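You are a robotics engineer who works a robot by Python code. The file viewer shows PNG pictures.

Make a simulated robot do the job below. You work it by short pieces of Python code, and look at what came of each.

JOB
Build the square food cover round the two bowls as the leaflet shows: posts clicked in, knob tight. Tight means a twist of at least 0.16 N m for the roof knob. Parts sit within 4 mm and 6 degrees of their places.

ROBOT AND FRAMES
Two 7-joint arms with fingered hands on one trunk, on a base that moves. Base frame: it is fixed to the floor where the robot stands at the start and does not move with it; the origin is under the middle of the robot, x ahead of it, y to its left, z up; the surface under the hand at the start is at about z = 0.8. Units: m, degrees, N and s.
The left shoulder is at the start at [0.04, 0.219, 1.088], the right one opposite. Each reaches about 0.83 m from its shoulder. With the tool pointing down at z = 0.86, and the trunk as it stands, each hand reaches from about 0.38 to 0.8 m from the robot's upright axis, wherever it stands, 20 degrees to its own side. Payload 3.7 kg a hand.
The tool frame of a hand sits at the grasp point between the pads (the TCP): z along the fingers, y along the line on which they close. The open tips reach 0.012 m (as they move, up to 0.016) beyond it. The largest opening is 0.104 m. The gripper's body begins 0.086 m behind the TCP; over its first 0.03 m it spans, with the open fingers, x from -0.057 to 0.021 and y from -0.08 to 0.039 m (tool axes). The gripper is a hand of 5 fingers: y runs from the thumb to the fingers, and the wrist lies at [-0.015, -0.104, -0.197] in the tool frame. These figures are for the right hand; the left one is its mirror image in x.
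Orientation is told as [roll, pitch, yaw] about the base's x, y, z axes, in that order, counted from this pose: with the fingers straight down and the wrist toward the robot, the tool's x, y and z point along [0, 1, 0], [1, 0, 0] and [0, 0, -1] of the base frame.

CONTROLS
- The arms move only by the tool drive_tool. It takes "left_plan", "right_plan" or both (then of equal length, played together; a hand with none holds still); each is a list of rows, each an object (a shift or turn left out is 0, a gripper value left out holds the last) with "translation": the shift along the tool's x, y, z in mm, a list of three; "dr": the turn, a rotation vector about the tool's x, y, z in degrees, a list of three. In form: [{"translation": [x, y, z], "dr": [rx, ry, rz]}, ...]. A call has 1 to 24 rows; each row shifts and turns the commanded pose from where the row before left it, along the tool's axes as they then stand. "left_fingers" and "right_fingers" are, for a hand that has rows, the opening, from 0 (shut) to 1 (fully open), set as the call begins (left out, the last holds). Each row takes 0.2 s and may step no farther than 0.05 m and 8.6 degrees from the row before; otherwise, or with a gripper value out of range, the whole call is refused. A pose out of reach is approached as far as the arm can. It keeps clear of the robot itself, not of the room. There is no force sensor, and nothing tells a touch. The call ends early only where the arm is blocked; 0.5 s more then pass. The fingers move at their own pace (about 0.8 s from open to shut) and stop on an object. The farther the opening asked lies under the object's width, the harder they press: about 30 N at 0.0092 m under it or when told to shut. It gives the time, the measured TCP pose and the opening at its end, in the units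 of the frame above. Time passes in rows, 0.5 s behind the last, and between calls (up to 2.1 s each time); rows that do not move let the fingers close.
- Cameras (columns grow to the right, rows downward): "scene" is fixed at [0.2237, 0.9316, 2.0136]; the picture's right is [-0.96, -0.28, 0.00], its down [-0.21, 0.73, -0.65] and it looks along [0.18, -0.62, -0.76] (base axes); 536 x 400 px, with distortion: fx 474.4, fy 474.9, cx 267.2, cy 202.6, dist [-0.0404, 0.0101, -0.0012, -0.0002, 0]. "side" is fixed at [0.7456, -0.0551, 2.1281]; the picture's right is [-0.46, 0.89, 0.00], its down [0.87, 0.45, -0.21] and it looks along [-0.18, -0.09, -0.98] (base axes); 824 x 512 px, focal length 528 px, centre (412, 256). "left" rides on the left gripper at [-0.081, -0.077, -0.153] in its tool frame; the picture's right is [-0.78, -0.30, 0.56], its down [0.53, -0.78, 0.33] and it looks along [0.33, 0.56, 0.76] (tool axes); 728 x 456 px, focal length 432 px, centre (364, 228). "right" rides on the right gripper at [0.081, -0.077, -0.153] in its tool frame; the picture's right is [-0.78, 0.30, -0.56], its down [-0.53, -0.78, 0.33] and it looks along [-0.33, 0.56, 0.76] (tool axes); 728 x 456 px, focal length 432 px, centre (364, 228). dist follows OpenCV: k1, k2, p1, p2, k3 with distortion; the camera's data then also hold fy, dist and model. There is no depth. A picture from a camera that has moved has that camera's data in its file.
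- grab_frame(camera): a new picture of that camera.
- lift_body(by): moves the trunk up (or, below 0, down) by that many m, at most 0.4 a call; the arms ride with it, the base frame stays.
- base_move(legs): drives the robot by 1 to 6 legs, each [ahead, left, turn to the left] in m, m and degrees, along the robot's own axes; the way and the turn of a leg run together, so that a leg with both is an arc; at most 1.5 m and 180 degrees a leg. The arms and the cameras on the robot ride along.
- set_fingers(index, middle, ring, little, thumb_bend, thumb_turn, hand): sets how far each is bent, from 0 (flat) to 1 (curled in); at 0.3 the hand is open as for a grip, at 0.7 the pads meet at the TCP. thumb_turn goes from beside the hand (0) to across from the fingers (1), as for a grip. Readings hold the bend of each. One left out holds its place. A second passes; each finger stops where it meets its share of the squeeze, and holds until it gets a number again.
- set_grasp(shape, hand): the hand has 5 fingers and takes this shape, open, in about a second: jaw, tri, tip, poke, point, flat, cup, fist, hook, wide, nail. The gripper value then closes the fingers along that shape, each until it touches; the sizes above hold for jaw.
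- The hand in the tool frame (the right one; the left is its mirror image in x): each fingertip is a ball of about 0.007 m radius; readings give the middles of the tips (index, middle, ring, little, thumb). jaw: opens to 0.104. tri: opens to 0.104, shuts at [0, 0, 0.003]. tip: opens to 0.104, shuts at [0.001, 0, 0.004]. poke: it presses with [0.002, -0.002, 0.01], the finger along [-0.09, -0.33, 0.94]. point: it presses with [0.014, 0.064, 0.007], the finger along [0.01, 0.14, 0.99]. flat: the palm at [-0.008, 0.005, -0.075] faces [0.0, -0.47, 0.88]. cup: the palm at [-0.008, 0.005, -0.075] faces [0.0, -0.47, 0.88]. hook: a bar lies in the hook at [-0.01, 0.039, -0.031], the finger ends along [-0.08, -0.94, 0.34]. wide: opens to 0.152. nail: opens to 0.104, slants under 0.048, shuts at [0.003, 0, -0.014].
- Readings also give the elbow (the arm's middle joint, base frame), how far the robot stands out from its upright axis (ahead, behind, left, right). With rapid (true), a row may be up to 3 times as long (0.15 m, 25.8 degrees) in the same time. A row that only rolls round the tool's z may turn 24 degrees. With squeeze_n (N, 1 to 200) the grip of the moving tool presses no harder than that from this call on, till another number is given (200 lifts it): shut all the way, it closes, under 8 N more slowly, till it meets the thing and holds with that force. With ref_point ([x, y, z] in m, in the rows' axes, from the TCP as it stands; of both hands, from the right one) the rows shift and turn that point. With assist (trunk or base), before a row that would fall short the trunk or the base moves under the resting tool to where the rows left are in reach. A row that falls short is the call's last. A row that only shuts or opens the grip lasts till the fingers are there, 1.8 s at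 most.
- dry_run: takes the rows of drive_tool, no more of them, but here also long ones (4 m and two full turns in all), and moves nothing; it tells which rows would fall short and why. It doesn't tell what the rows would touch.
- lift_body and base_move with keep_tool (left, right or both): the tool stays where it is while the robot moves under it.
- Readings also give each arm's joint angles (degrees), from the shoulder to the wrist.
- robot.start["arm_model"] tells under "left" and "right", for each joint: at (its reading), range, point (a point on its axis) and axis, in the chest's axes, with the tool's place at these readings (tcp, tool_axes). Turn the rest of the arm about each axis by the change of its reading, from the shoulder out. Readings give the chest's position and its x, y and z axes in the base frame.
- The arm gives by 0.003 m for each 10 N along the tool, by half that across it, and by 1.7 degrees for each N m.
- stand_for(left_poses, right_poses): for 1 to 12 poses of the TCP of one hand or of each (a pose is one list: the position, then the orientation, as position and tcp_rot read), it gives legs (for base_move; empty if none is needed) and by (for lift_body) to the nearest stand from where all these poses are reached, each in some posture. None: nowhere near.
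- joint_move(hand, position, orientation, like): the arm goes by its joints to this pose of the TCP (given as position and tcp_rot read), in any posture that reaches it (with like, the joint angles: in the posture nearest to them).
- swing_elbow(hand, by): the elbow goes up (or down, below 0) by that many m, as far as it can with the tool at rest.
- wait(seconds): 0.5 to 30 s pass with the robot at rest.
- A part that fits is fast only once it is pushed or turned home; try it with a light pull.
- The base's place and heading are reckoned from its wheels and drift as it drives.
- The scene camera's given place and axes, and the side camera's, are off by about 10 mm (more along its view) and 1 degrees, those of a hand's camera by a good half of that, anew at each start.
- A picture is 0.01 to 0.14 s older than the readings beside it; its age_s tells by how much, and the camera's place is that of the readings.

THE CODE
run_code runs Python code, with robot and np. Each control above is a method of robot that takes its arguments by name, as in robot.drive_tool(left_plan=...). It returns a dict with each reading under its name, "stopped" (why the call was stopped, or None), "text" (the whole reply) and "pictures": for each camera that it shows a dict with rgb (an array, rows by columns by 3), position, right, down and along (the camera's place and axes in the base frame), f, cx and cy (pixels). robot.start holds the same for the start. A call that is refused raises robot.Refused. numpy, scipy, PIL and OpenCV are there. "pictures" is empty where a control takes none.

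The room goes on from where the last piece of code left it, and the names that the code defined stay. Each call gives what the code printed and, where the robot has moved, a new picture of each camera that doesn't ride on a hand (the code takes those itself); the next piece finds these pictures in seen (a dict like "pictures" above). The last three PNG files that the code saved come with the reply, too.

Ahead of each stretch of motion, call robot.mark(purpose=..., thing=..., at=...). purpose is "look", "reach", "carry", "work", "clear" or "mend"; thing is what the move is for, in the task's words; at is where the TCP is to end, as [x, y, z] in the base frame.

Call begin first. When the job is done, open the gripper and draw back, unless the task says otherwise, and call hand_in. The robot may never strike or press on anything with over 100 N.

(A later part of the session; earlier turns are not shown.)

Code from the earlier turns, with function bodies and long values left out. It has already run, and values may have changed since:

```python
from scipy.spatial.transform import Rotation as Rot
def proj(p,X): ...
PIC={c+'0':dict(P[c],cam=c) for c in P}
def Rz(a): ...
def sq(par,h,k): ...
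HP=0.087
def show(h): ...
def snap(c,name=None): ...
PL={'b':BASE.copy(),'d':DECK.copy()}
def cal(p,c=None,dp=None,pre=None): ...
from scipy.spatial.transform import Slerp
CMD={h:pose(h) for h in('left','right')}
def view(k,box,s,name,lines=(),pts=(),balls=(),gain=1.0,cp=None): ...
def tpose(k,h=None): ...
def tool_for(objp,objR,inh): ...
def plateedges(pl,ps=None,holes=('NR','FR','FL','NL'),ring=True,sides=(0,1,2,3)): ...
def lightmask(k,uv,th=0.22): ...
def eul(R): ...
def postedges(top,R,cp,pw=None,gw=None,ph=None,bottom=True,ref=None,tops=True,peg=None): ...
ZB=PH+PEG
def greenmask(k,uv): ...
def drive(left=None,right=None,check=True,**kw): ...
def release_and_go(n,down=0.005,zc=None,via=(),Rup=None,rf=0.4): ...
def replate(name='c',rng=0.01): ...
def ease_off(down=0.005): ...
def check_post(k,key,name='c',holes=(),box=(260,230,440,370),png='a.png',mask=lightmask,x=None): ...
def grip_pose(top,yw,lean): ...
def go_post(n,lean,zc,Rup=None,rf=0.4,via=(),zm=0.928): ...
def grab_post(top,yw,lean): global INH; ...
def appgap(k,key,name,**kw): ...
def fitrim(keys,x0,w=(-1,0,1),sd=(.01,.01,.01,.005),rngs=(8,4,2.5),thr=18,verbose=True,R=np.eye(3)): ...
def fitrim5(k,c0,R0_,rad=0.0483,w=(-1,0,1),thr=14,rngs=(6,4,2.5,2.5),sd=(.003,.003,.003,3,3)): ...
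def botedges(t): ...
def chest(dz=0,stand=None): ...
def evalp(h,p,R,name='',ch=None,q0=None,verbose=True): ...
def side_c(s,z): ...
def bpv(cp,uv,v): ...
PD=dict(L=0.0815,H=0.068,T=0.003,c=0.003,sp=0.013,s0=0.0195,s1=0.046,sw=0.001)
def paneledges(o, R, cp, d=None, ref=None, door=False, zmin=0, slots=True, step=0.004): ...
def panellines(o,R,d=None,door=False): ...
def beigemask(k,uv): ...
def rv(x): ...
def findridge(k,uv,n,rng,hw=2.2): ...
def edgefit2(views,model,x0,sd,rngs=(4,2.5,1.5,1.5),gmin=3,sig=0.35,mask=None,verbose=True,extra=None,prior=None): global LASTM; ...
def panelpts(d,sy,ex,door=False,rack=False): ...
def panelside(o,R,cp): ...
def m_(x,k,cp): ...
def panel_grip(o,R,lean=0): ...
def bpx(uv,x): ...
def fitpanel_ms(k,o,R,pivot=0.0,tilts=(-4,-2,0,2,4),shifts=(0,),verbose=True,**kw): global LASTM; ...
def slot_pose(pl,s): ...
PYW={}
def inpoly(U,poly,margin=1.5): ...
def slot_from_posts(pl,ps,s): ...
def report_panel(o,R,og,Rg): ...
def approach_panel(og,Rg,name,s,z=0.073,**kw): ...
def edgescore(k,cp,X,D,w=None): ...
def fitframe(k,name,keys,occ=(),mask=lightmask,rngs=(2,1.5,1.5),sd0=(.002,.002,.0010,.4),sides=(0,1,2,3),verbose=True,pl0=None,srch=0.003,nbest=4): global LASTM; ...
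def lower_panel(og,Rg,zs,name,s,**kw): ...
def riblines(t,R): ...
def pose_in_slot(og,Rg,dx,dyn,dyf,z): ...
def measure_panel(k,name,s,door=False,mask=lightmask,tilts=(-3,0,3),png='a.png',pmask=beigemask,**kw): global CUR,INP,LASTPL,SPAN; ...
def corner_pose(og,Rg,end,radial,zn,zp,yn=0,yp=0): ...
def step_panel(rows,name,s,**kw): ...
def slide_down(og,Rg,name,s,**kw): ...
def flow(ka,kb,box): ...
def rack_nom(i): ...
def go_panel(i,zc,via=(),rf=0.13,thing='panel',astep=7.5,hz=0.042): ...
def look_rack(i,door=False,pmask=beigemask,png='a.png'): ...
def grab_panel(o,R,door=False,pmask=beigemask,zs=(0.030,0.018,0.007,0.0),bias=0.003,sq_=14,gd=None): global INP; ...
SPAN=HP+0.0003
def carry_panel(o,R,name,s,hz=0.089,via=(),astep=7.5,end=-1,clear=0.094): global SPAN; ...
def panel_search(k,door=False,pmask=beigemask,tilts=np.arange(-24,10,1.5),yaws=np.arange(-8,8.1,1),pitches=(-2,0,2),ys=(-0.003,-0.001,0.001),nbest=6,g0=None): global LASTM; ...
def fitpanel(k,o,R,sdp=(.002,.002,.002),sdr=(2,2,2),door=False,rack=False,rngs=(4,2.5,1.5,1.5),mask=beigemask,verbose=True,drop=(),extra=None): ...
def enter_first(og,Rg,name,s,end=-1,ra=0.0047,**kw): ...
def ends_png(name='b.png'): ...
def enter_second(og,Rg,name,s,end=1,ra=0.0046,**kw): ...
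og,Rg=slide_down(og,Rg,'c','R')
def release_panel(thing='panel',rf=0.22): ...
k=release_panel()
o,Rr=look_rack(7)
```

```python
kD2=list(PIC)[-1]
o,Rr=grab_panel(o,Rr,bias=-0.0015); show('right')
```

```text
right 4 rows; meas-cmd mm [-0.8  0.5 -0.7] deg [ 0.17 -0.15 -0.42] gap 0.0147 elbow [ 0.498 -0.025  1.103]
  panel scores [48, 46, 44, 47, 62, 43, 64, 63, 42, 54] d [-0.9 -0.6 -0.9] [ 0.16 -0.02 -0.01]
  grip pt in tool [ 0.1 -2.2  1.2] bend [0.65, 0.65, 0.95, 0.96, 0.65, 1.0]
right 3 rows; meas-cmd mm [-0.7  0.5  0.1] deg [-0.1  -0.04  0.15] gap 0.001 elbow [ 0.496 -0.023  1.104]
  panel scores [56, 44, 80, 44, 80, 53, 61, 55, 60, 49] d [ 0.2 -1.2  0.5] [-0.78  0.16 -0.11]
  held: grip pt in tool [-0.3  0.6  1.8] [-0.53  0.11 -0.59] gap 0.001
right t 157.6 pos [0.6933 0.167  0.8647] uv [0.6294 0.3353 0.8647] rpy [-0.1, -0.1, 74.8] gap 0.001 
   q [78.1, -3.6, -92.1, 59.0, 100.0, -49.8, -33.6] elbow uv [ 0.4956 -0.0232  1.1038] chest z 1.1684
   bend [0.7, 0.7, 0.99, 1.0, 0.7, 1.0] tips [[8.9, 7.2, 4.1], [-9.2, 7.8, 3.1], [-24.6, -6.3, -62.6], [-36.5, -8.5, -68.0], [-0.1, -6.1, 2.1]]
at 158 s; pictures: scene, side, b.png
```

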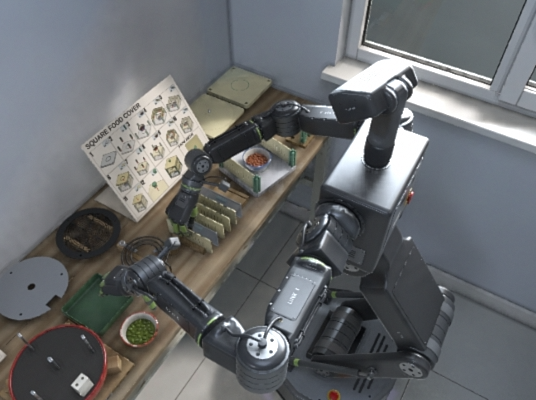

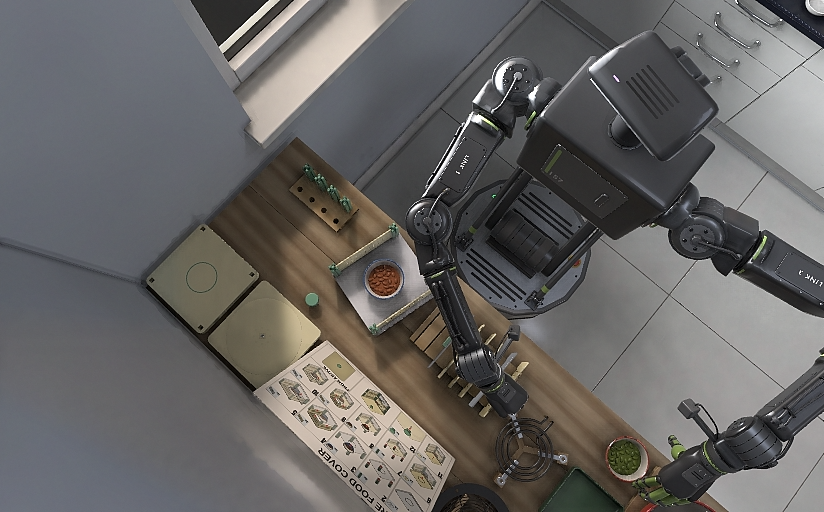

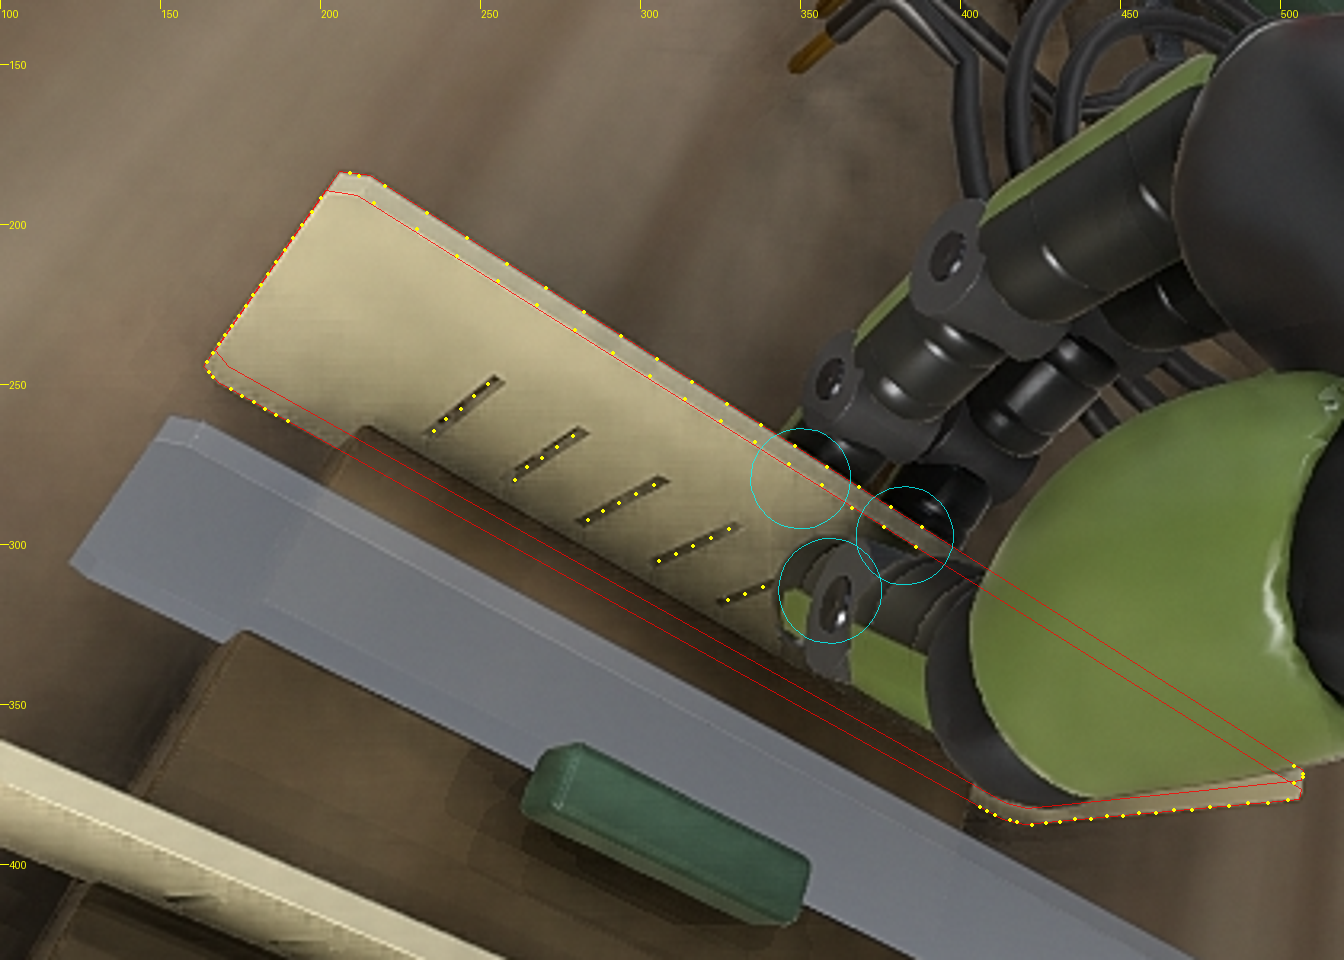

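```python
k=carry_panel(o,Rr,'c','B'); show('right')
INP=panel_search(k,tilts=np.arange(-10.5,5,1.5),yaws=np.arange(-4,4.1,1),pitches=(-1,1))
og,Rg=measure_panel(k,'c','B',tilts=(0,))
```

```text
right 19 rows; meas-cmd mm [-0.2  1.  -1. ] deg [0.13 0.04 0.26] gap 0.0013 elbow [ 0.424 -0.28   1.211]
right t 161.9 pos [ 0.6663 -0.2416  0.9698] uv [ 0.7056 -0.0671  0.9698] rpy [-2.9, -0.6, -28.7] gap 0.0013 
   q [101.9, 45.3, -105.7, 102.8, 58.7, -73.5, 78.2] elbow uv [ 0.4243 -0.2805  1.2112] chest z 1.1665
   bend [0.7, 0.7, 1.0, 1.0, 0.7, 1.0] tips [[8.7, 6.0, 4.2], [-9.2, 7.8, 3.1], [-24.4, -3.9, -66.1], [-37.0, -5.8, -72.1], [-0.1, -6.1, 2.1]]
  search scores [106, 83, 107, 106, 83, 106] in-hand rot [-3.45  0.94  0.24] grip pt [-0.5  0.4  1.5]
  panel scores [107] d [-0. -0.  0.] [0.   0.01 0.  ]
  frame d [-0.7 -1.1 -0.4] 0.09 tilt [-0.15  0.21] posts [ 0.   0.5 -2.5  0.7  0.2  0.9] scores [182, 104, 109, 87]
  corners (radial,lateral,z): neg [ 3.6 -3.8 90.5] pos [ 6.5 -3.4 96.4] rot [-2.94 -2.06  0.16] span 174.6
at 162 s; pictures: scene, side, a.png
```

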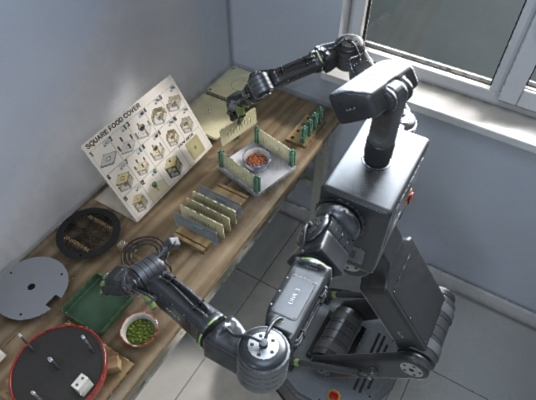

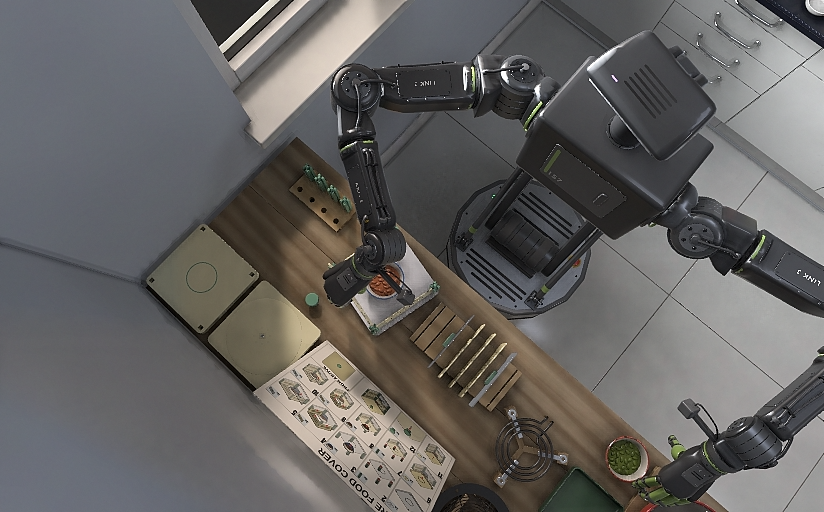

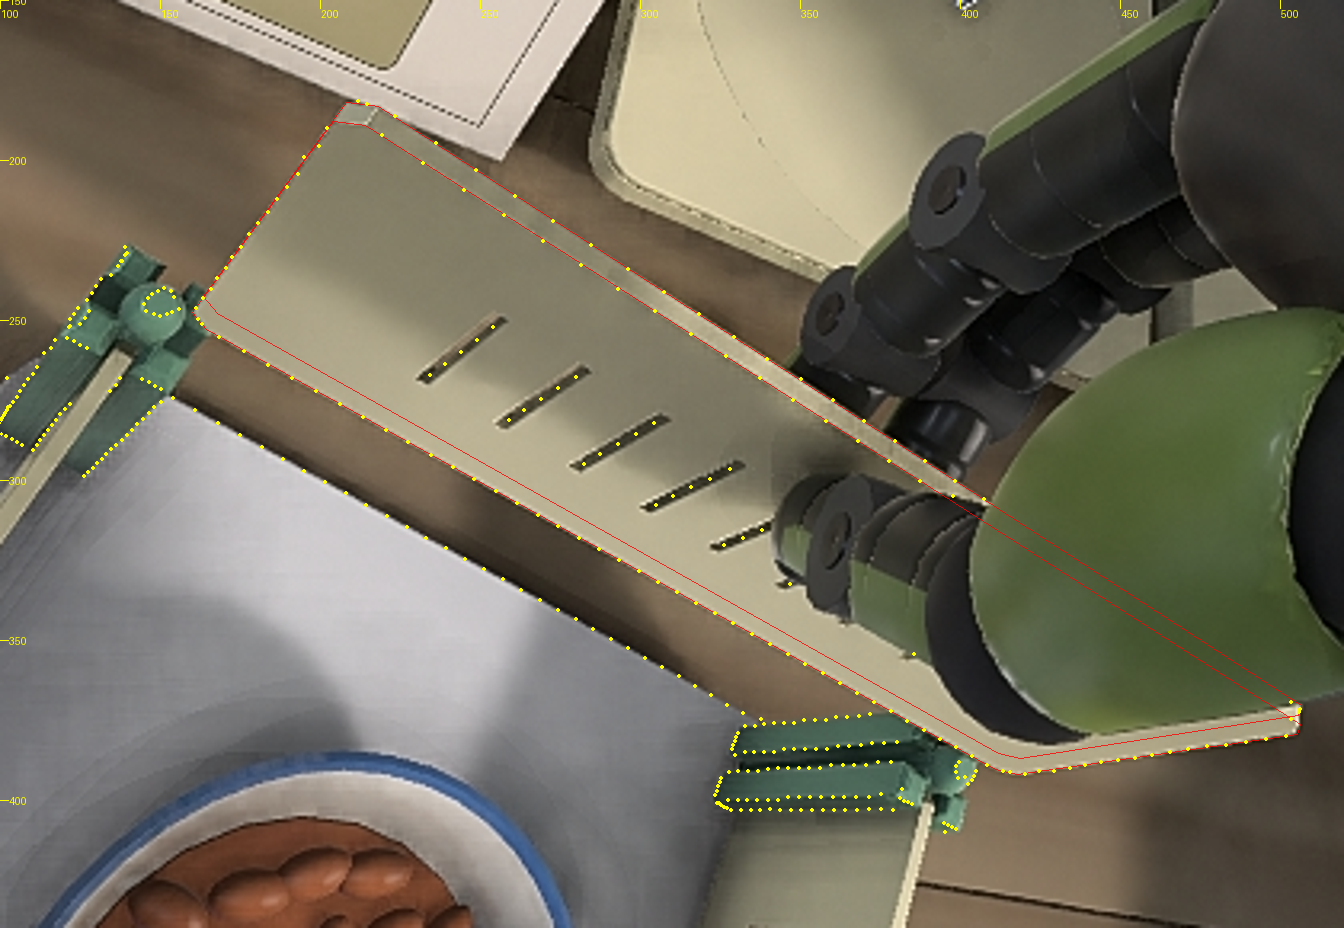

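```python
SEATED={'c':['L','R'],'e':[]}
def hidden_by_panels(cp,X,pl,name):
    hid=np.zeros(len(X),bool); c=cp['position']
    for s in SEATED.get(name,[]):
        o,R=slot_pose(pl,s); a=R.T@(c-o); B=(X-o)@R
        for y in (-0.0015,0.0015):
            t=(y-a[1])/(B[:,1]-a[1]+1e-12); Q=a+t[:,None]*(B-a)
            hid|=(t>0)&(t<1)&(np.abs(Q[:,0])<PD['L'])&(Q[:,2]>-0.001)&(Q[:,2]<PD['H']+0.002)
    return hid
def fitframe(k,name,keys,occ=(),mask=lightmask,rngs=(2,1.5,1.5),sd0=(.002,.002,.0010,.4),sides=(0,1,2,3),verbose=True,pl0=None,srch=0.004,nbest=4,edges=None):
    global LASTM
    cp=cal(PIC[k]); pl0=(PL[name] if pl0 is None else pl0).copy()
    def parts(x):
        pl=pl0+x[:4]; out=[]; T=rv([x[4],x[5],0])
        for i,key in enumerate(keys):
            R=T@Rz(pl[3])@rv([x[6+3*i],x[7+3*i],0])@Rz(x[8+3*i]+PYW.get((name,key),0)); b=pl[:3]+T@(sq(pl,HP,key)-pl[:3]); out.append((b+R@[0,0,ZB],R))
        return pl,out,T
    x0=np.zeros(6+3*len(keys)); ref=parts(x0)[1]
    def raw(x):
        pl,ps,T=parts(x); X,D=plateedges(pl,holes=(),sides=sides) if edges is None else edges(pl); E=[(pl[:3]+(X-pl[:3])@T.T,D@T.T)]+[postedges(t,R,cp,ref=r) for (t,R),r in zip(ps,ref)]
        return np.vstack([e[0] for e in E]),np.vstack([e[1] for e in E]),np.concatenate([np.full(len(e[0]),i) for i,e in enumerate(E)])
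    X,D,idx=raw(x0); U=proj(cp,X); keep=~hidden_by_panels(cp,X,pl0,name)
    for poly in occ: keep&=~inpoly(U,proj(cp,poly),3)
    idx=idx[keep]; X=X[keep]; D=D[keep]
    def m(x,k,cp):
        X,D,_=raw(x); return X[keep],D[keep],np.zeros(keep.sum(),bool)
    mk=lambda k,uv:np.where(idx==0,mask(k,uv),greenmask(k,uv))
    g=np.arange(-srch,srch+1e-5,0.0005); S=np.array([[edgescore(k,cp,X+[a,b,0],D,mk(k,proj(cp,X+[a,b,0]))) for b in g] for a in g])
    from scipy.ndimage import maximum_filter
    I,J=np.nonzero(S==maximum_filter(S,3)); order=np.argsort(-S[I,J])[:nbest]; out=[]
    for o_ in order:
        xs=x0.copy(); xs[:2]=g[I[o_]],g[J[o_]]
        x,cv,sc=edgefit2([(k,cp)],m,xs,list(sd0)+[.15,.15]+[.6,.6,2]*len(keys),mask=mk,rngs=rngs,verbose=False); out.append((sc,x,cv,LASTM))
    sc,x,cv,LASTM=max(out,key=lambda o:o[0])
    if verbose: print('  frame d',(x[:3]*1000).round(1),x[3].round(2),'tilt',x[4:6].round(2),'posts',x[6:].round(1),'scores',[round(o[0]) for o in out])
    return parts(x)[:2]
def step_panel(rows,name,s,**kw):
    drive(right=rows); c0=CMD['right']
    k=snap('right'); print('  lag',((tpose(k)[0]-c0[0])*1000).round(1))
    PL[name]=np.r_[0.7*PL[name][:2]+0.3*LASTPL[:2],PL[name][2],0.5*(PL[name][3]+LASTPL[3])]
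    return measure_panel(k,name,s,**kw)
og,Rg=measure_panel(k,'c','B',tilts=(0,))
def to_peg(og,Rg,name,s,end=-1,ra=0.0049,**kw):
    i=0 if end<0 else 1; z0=CUR[i][2]/1000; dz=(CUR[1-i][2]-CUR[i][2])/1000; rows=[]; p,R=CMD['right']; Rt=corner_pose(og,Rg,end,ra,0.073+0.009*(end>0),0.073+0.009*(end<0))[1]
    for a,z in ((0.45,z0-0.2*(z0-0.073)),(0.85,0.073+0.5*(z0-0.073)),(1,0.0765),(1,0.073)):
        Ri=Slerp([0,1],Rot.from_matrix([R,Rt]))(a).as_matrix(); Rp=Ri@INP[1]
        c=og+Rg@[end*(SPAN-((1-a)*CUR[i][0]/1000+a*ra)),(1-a)*CUR[i][1]/1000,z]
        rows.append(tool_for(c-Rp@[end*PD['L'],0,0],Rp,INP))
    return step_panel(rows,name,s,**kw)
og,Rg=to_peg(og,Rg,'c','B')
```

```text
panel scores [107] d [-0. -0.  0.] [0. 0. 0.]
  frame d [-0.7 -1.1 -0.4] 0.09 tilt [-0.15  0.21] posts [ 0.   0.5 -2.5  0.7  0.2  0.9] scores [182, 95, 102, 83]
  corners (radial,lateral,z): neg [ 3.6 -3.8 90.5] pos [ 6.5 -3.4 96.4] rot [-2.94 -2.06  0.16] span 174.6
right 4 rows; meas-cmd mm [0.1 2.4 1.6] deg [-0.01 -0.38  0.19] gap 0.0013 elbow [ 0.425 -0.275  1.203]
  lag [0.4 1.3 1.8]
  panel scores [107, 107, 107] d [ 0.  -0.2  0.1] [-0.11 -0.08  0.34]
  frame d [-0.3 -0.1  0.7] 0.07 tilt [-0.07  0.13] posts [-0.1  0.6 -0.2  0.5  0.2  0.9] scores [186, 111, 96, 88]
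  corners (radial,lateral,z): neg [ 4.1 -1.2 74. ] pos [ 6.   0.5 82.6] rot [-0.   -2.99  0.56] span 174.4
at 163 s; pictures: scene, side, a.png
```

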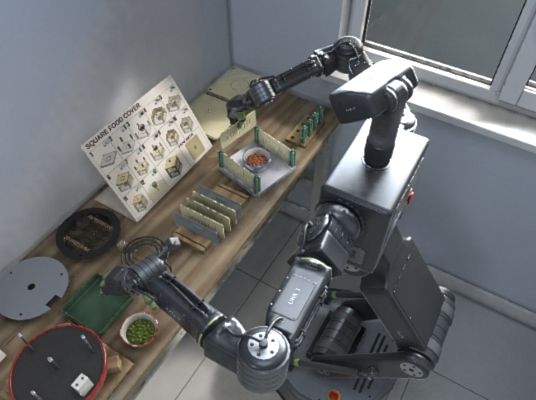

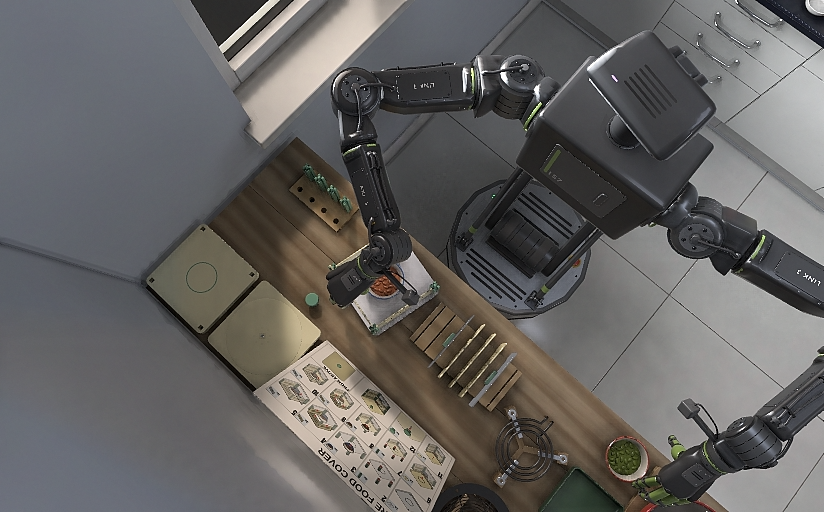

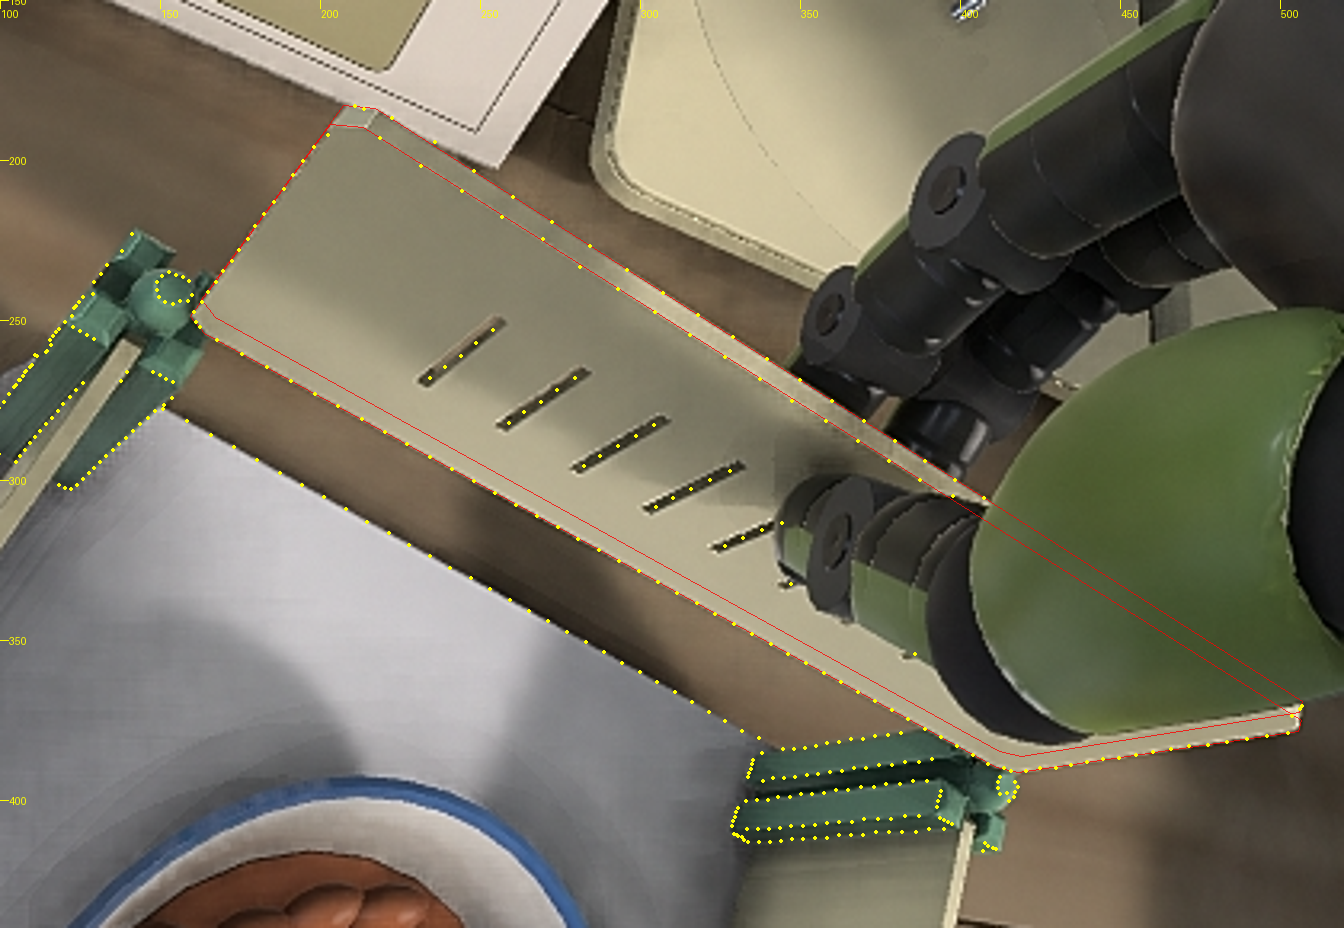

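```python
og,Rg=enter_first(og,Rg,'c','B'); ends_png()
```

```text
right 4 rows; meas-cmd mm [ 2.7 -0.9 -3.3] deg [ 0.03  0.08 -0.46] gap 0.0013 elbow [ 0.428 -0.275  1.195]
  lag [ 1.6 -2.  -1.7]
  panel scores [103, 103, 103] d [-0.2 -0.2 -0. ] [-0.19  0.19  0.24]
  frame d [-0.4 -0.9  0.5] 0.14 tilt [0.05 0.05] posts [-0.4  0.9 -0.3  0.1  0.1  0.7] scores [181, 126, 98, 83]
  corners (radial,lateral,z): neg [ 5.1  2.1 62.1] pos [ 4.9  1.5 70.8] rot [-0.3  -3.04 -0.2 ] span 174.4
at 164 s; pictures: scene, side, a.png, b.png
```

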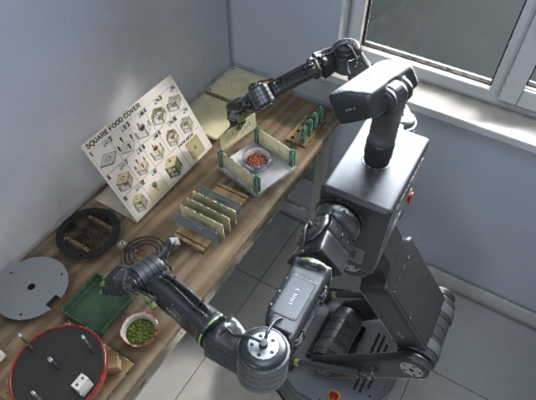

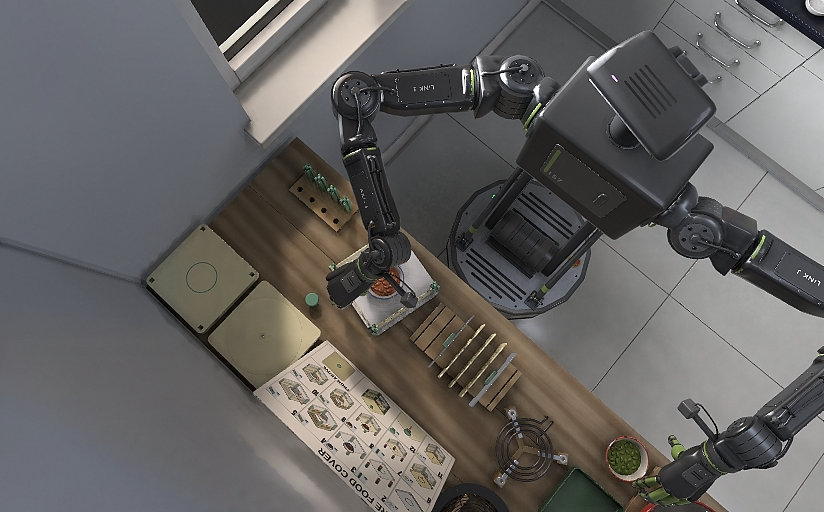

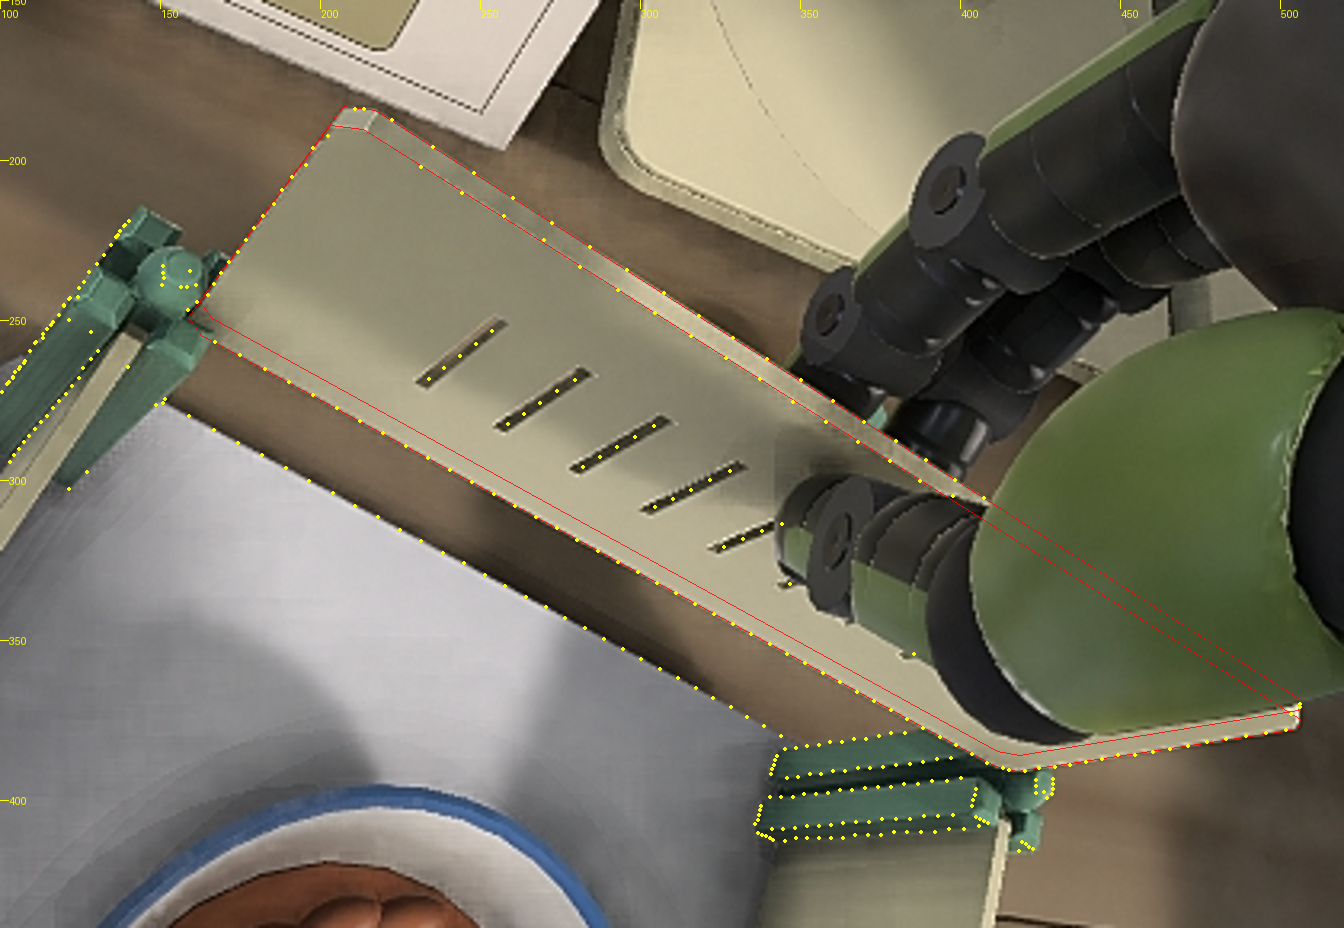

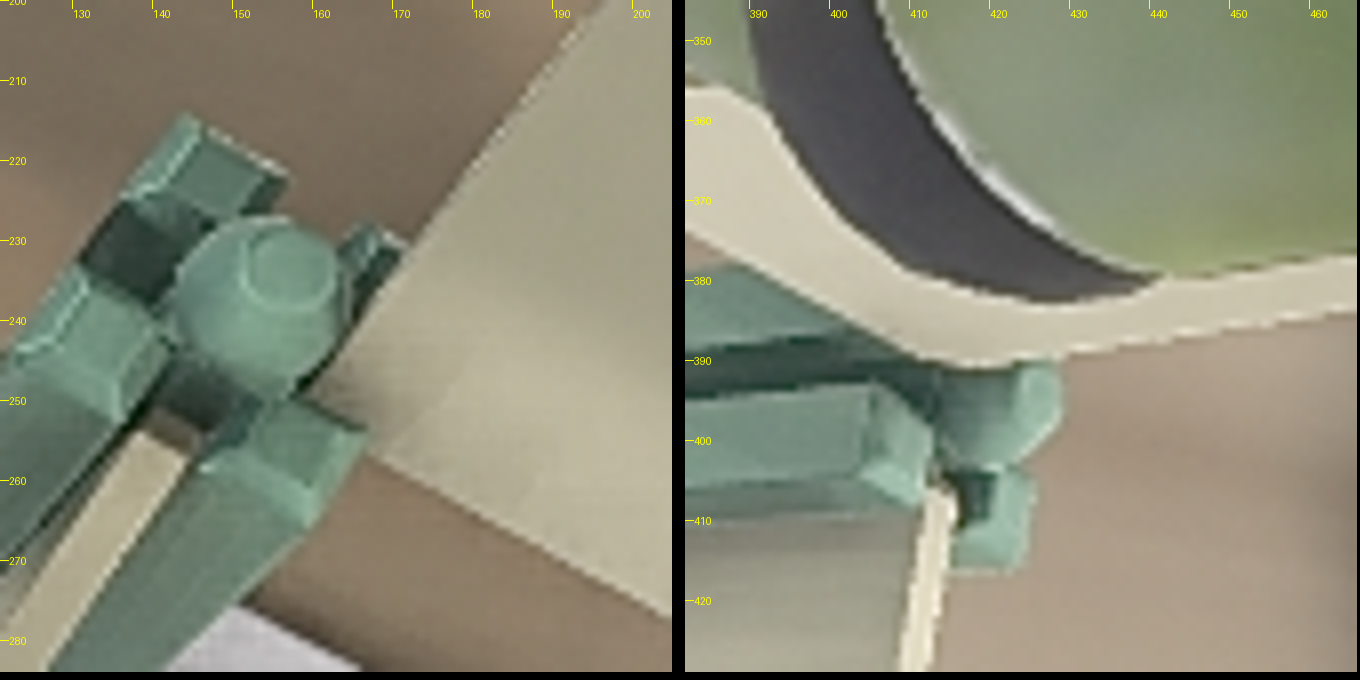

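```python
def enter_second(og,Rg,name,s,end=1,ra=0.0046,**kw):
    i=0 if end<0 else 1; j=1-i; z0=CUR[i][2]/1000; z1=CUR[j][2]/1000; y1=CUR[j][1]/1000; yt=np.clip(y1*0.2,-0.0003,0.0003); rows=[]
    need=abs(CUR[i][1]/1000-yt)>0.0007 or abs(CUR[i][0]/1000-ra)>0.0007
    seq=([(0.8,max(z0,0.071),z1),(1,max(z0,0.071)-0.0004,z1)] if need else [])+[(1,min(z0-0.002,0.069),z1-0.0005),(1,0.065,z1-0.001),(1,0.059,0.059)]
    for a,z,zo in seq:
        r_=(1-a)*CUR[i][0]/1000+a*ra+(0.0003 if z<0.06 else 0); y=(1-a)*CUR[i][1]/1000+a*yt; yo=(1-a)*y1+a*yt
        rows.append(corner_pose(og,Rg,end,r_,*((zo,z,yo,y) if end>0 else (z,zo,y,yo))))
    return step_panel(rows,name,s,**kw)
og,Rg=enter_second(og,Rg,'c','B'); ends_png()
```

```text
right 5 rows; meas-cmd mm [-1.4  1.2  0.3] deg [-0.08 -0.01  0.3 ] gap 0.0012 elbow [ 0.419 -0.284  1.189]
  lag [-0.9  0.2  1.1]
  panel scores [100, 100, 100] d [ 0.8  0.1 -0.2] [ 0.02 -0.42 -0.36]
  frame d [-0.1 -0.   0.3] -0.07 tilt [-0.07  0.16] posts [ 0.   0.2 -4.4  1.2  0.1  0.9] scores [176, 98, 125, 66]
  corners (radial,lateral,z): neg [ 6.1  0.9 59.5] pos [ 4.5 -0.2 60.9] rot [ 0.08 -0.46 -0.41] span 175.2
at 166 s; pictures: scene, side, a.png, b.png
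```

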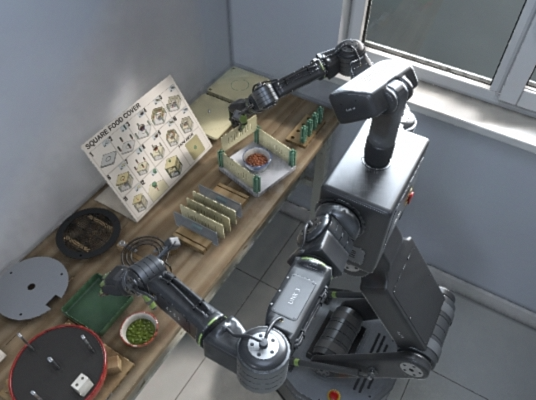

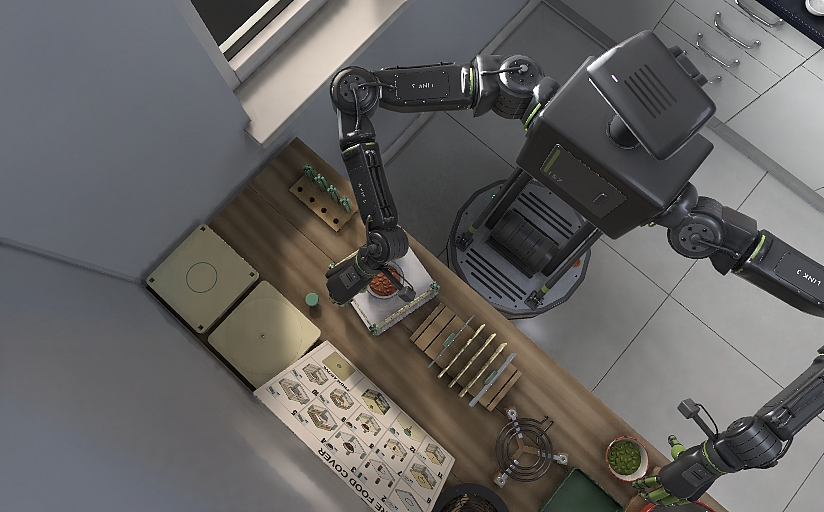

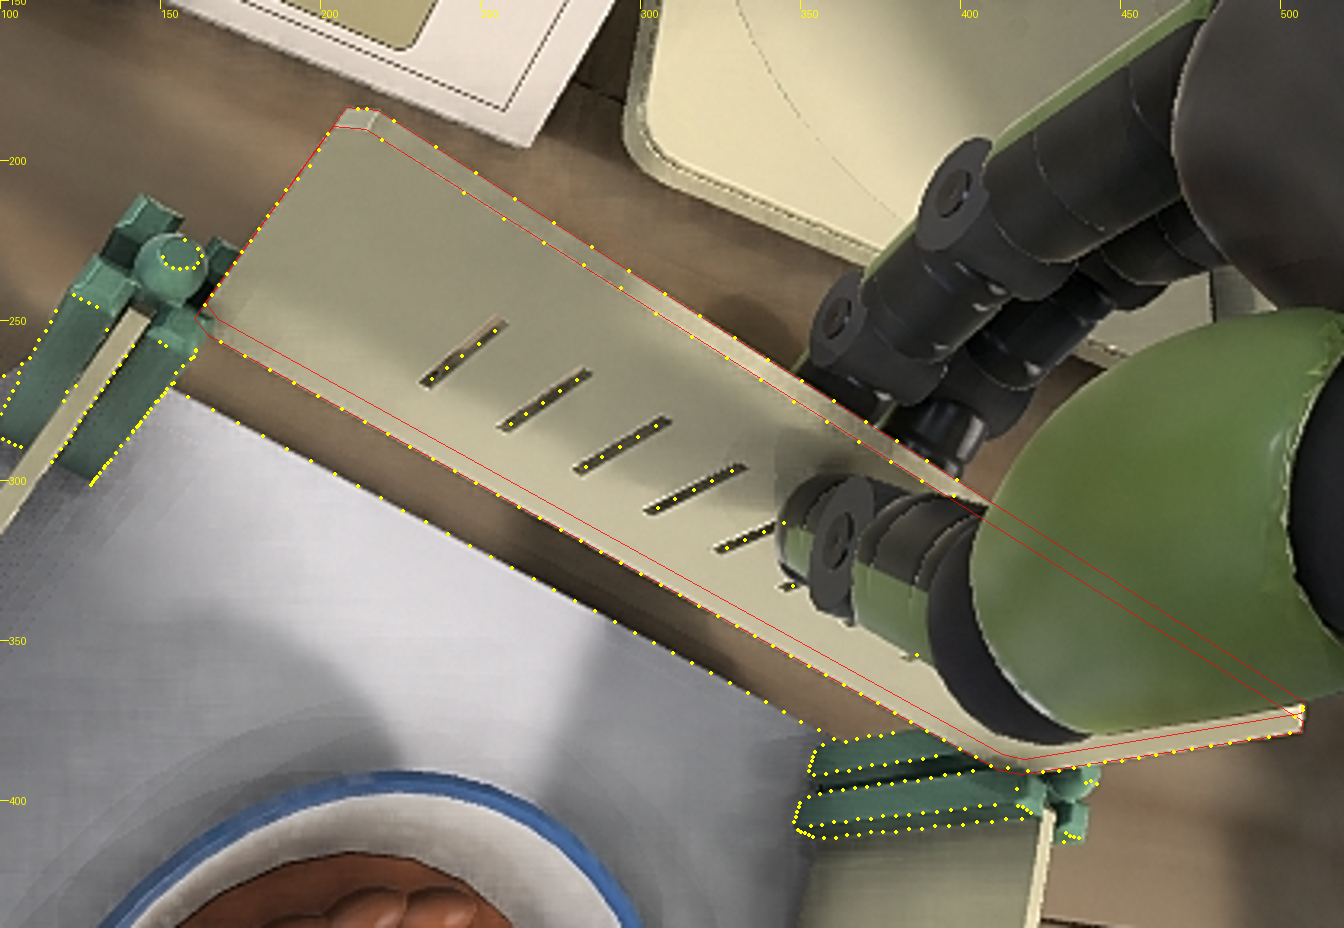

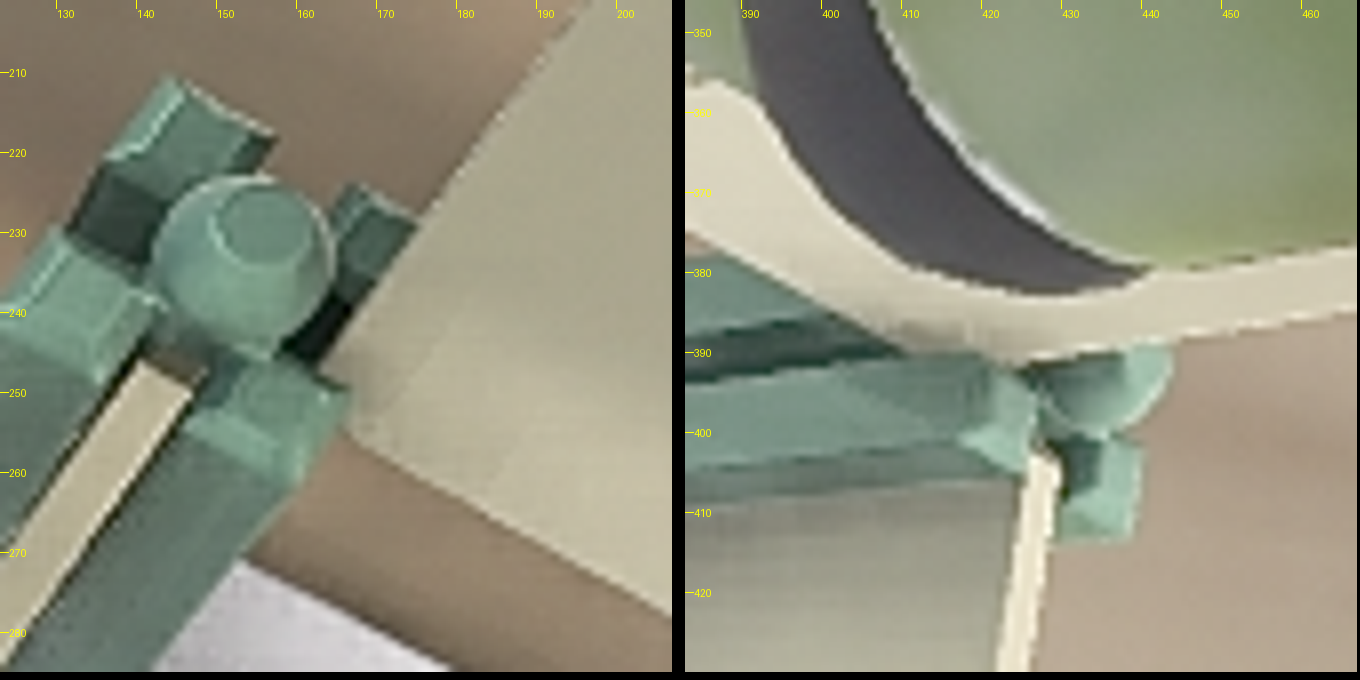

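```python
def slide_down(og,Rg,name,s,dx=None,dy=None,**kw):
    p,R=CMD['right']; z0=(CUR[0][2]+CUR[1][2])/2000; o=p+R@INP[0]; Rp=R@INP[1]
    dx=-(CUR[0][0]-CUR[1][0])/2000 if dx is None else dx; dy=-0.6*(CUR[0][1]+CUR[1][1])/2000 if dy is None else dy
    Rt=Rz(0.5*(eul(Rp)[2]+eul(Rg)[2])); rows=[]
    for i,a in enumerate((0.1,0.3,0.55,0.78,0.93,1.0)):
        b=min(1,(i+1)/2); Ri=Slerp([0,1],Rot.from_matrix([Rp,Rt]))(b).as_matrix(); rows.append(tool_for(o+b*Rg@[dx,dy,0]-[0,0,a*(z0+0.0005)],Ri,INP))
    drive(right=rows); c0=CMD['right']
    k=snap('right'); p,Rt=tpose(k); print('  lag',((p-c0[0])*1000).round(1),'panel bottom by hand pose',round(((p+Rt@INP[0])[2]-PL[name][2])*1000,1))
    view(k,(100,130,560,450),2.8,'a.png'); return k
k=slide_down(og,Rg,'c','B')
```

```text
right 6 rows; meas-cmd mm [-0.5  2.2 -0.7] deg [ 0.2  -0.08 -0.13] gap 0.0008 elbow [ 0.426 -0.279  1.165]
  lag [-1.4  3.2 -1.4] panel bottom by hand pose -1.7
at 167 s; pictures: scene, side, a.png
```

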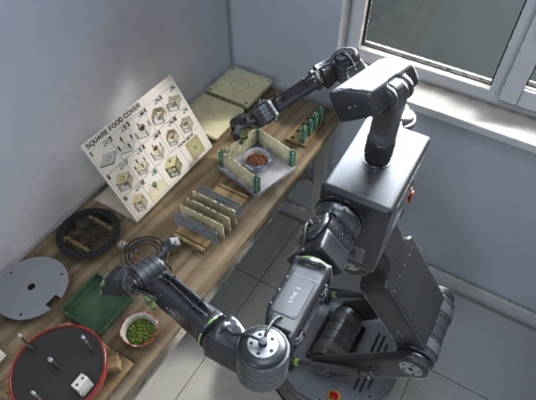

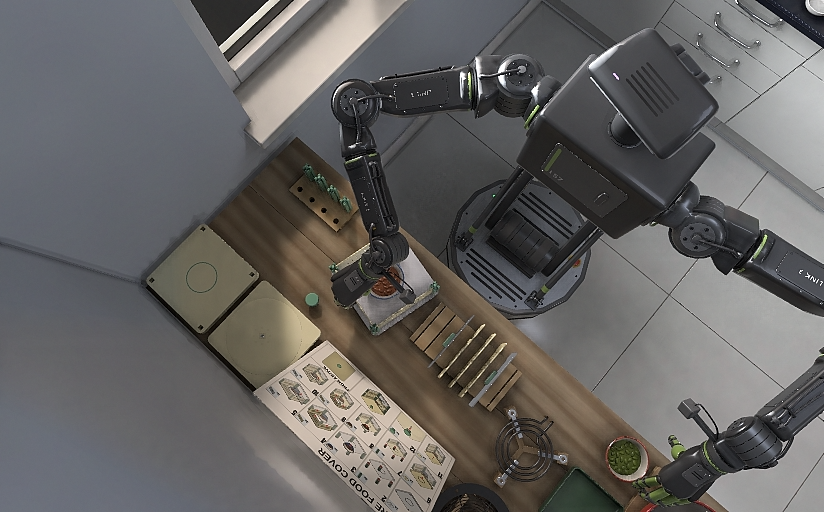

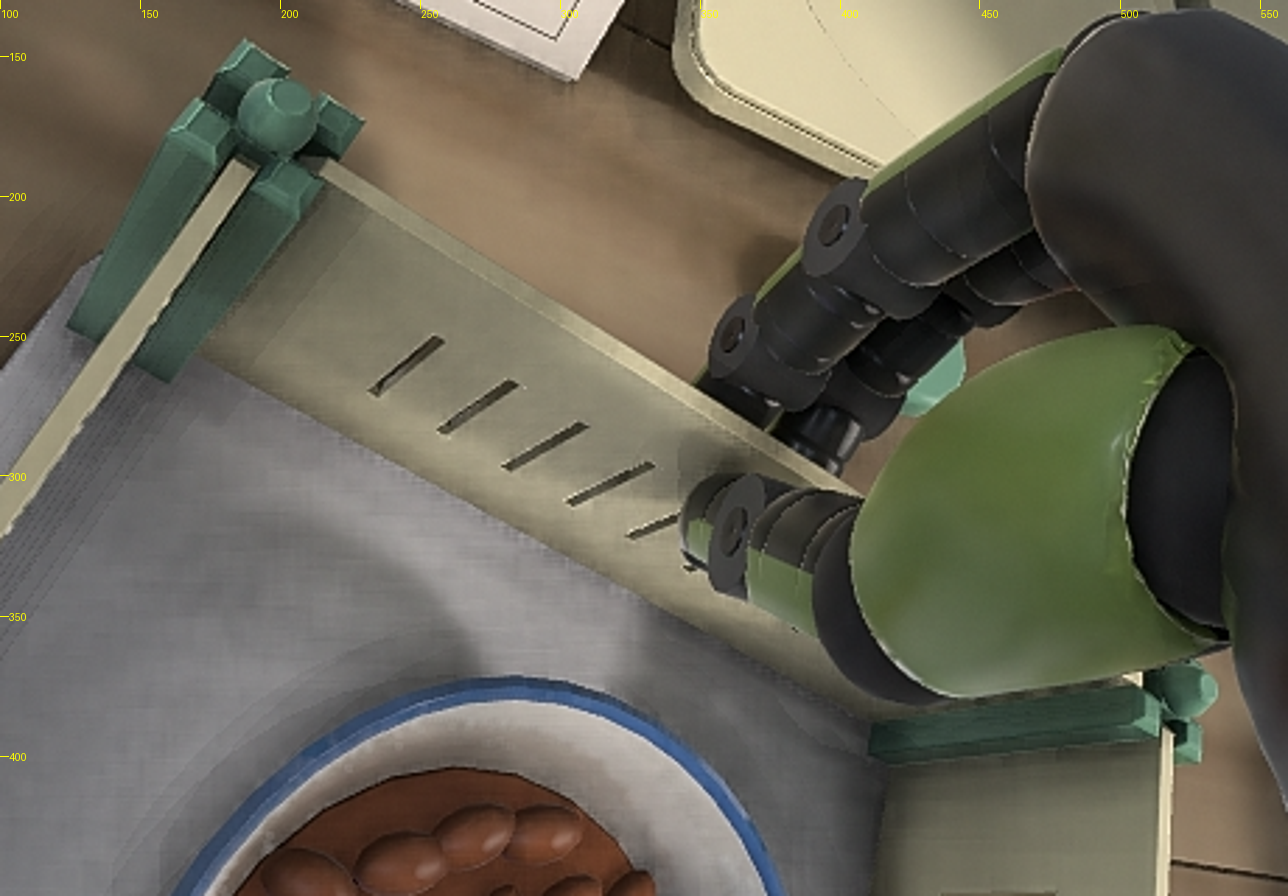

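```python
SEATED['c'].append('B')
og,Rg=slot_pose(PL['c'],'F')
for lean in (0,-12,-20):
    for z in (0.0,0.10,0.19):
        for tilt in (0,4):
            tg,R=panel_grip(og+[0,0,z],Rg,lean); R=Rg@rv([tilt,0,0])@Rg.T@R
            evalp('right',tg,R,f'{lean} {z} {tilt}',q0=np.array([100,50,-110,130,50,-80,100.]))
o,R=rack_nom(2)
for lean in (-12,-20):
    tg,Rt=panel_grip(o,R,lean); evalp('right',tg,Rt,f'rack {lean}',q0=np.array([78,34,-80,89,103,-64,-40.]))
```

```text
right 0 0.0 0    e=  0.0 margin    8 (J4) [  91   50 -115  136   36  -84  110] elbow [ 0.41 -0.3   1.17] wrist [ 0.43 -0.02  1.08]
right 0 0.0 4    e=  0.0 margin    6 (J4) [  90   49 -117  138   31  -87  114] elbow [ 0.41 -0.29  1.16] wrist [ 0.42 -0.02  1.07]
right 0 0.1 0    e=  0.1 margin    4 (J4) [ 114   51 -115  140   59  -83  106] elbow [ 0.39 -0.3   1.25] wrist [ 0.43 -0.02  1.18]
right 0 0.1 4    e=  0.1 margin    2 (J4) [ 114   50 -117  142   53  -85  110] elbow [ 0.39 -0.3   1.25] wrist [ 0.42 -0.02  1.17]
right 0 0.19 0   e=  0.1 margin    8 (J4) [ 133   51 -114  136   79  -82   98] elbow [ 0.35 -0.3   1.31] wrist [ 0.43 -0.02  1.27]
right 0 0.19 4   e=  0.1 margin    5 (J4) [ 133   50 -115  139   74  -83  102] elbow [ 0.35 -0.3   1.31] wrist [ 0.42 -0.02  1.26]
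right -12 0.0 0  e=  0.0 margin   12 (J4) [  98   38 -121  132   46  -91  112] elbow [ 0.45 -0.24  1.2 ] wrist [0.44 0.02 1.08]
right -12 0.0 4  e=  0.0 margin   10 (J4) [  98   36 -124  134   42  -94  116] elbow [ 0.45 -0.24  1.2 ] wrist [0.43 0.03 1.07]
right -12 0.1 0  e=  0.0 margin    8 (J4) [ 119   39 -120  136   65  -88  107] elbow [ 0.42 -0.25  1.29] wrist [0.44 0.02 1.18]
right -12 0.1 4  e=  0.1 margin    6 (J4) [ 119   37 -122  138   62  -90  112] elbow [ 0.42 -0.24  1.29] wrist [0.43 0.03 1.17]
right -12 0.19 0 e=  0.0 margin   12 (J4) [ 136   39 -118  132   83  -87   97] elbow [ 0.37 -0.25  1.35] wrist [0.44 0.02 1.27]
right -12 0.19 4 e=  0.0 margin    9 (J4) [ 137   38 -119  135   79  -87  101] elbow [ 0.37 -0.25  1.35] wrist [0.43 0.03 1.26]
right -20 0.0 0  e=  0.0 margin   16 (J4) [ 101   30 -125  128   52  -94  113] elbow [ 0.47 -0.21  1.21] wrist [0.45 0.05 1.07]
right -20 0.0 4  e=  0.0 margin   14 (J4) [ 101   28 -127  130   49  -96  117] elbow [ 0.47 -0.2   1.22] wrist [0.44 0.05 1.06]
right -20 0.1 0  e=  0.0 margin   12 (J4) [ 121   31 -123  132   70  -91  107] elbow [ 0.44 -0.21  1.31] wrist [0.45 0.05 1.17]
right -20 0.1 4  e=  0.0 margin   10 (J4) [ 121   29 -124  134   67  -92  112] elbow [ 0.44 -0.2   1.31] wrist [0.44 0.05 1.16]
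right -20 0.19 0 e=  0.0 margin   15 (J4) [ 137   32 -121  129   86  -89   96] elbow [ 0.39 -0.22  1.37] wrist [0.45 0.05 1.26]
right -20 0.19 4 e=  0.0 margin   12 (J4) [ 138   31 -122  132   83  -90  100] elbow [ 0.39 -0.21  1.37] wrist [0.44 0.05 1.25]
right rack -12   e=  0.0 margin   50 (J4) [ 71  28 -84  94  79 -50 -30] elbow [ 0.46 -0.19  1.08] wrist [0.6  0.07 1.06]
right rack -20   e=  0.0 margin   44 (J4) [ 68  30 -83 100  66 -48 -24] elbow [ 0.45 -0.2   1.07] wrist [0.57 0.07 1.06]
at 167 s; pictures: none, as the robot has not moved
```

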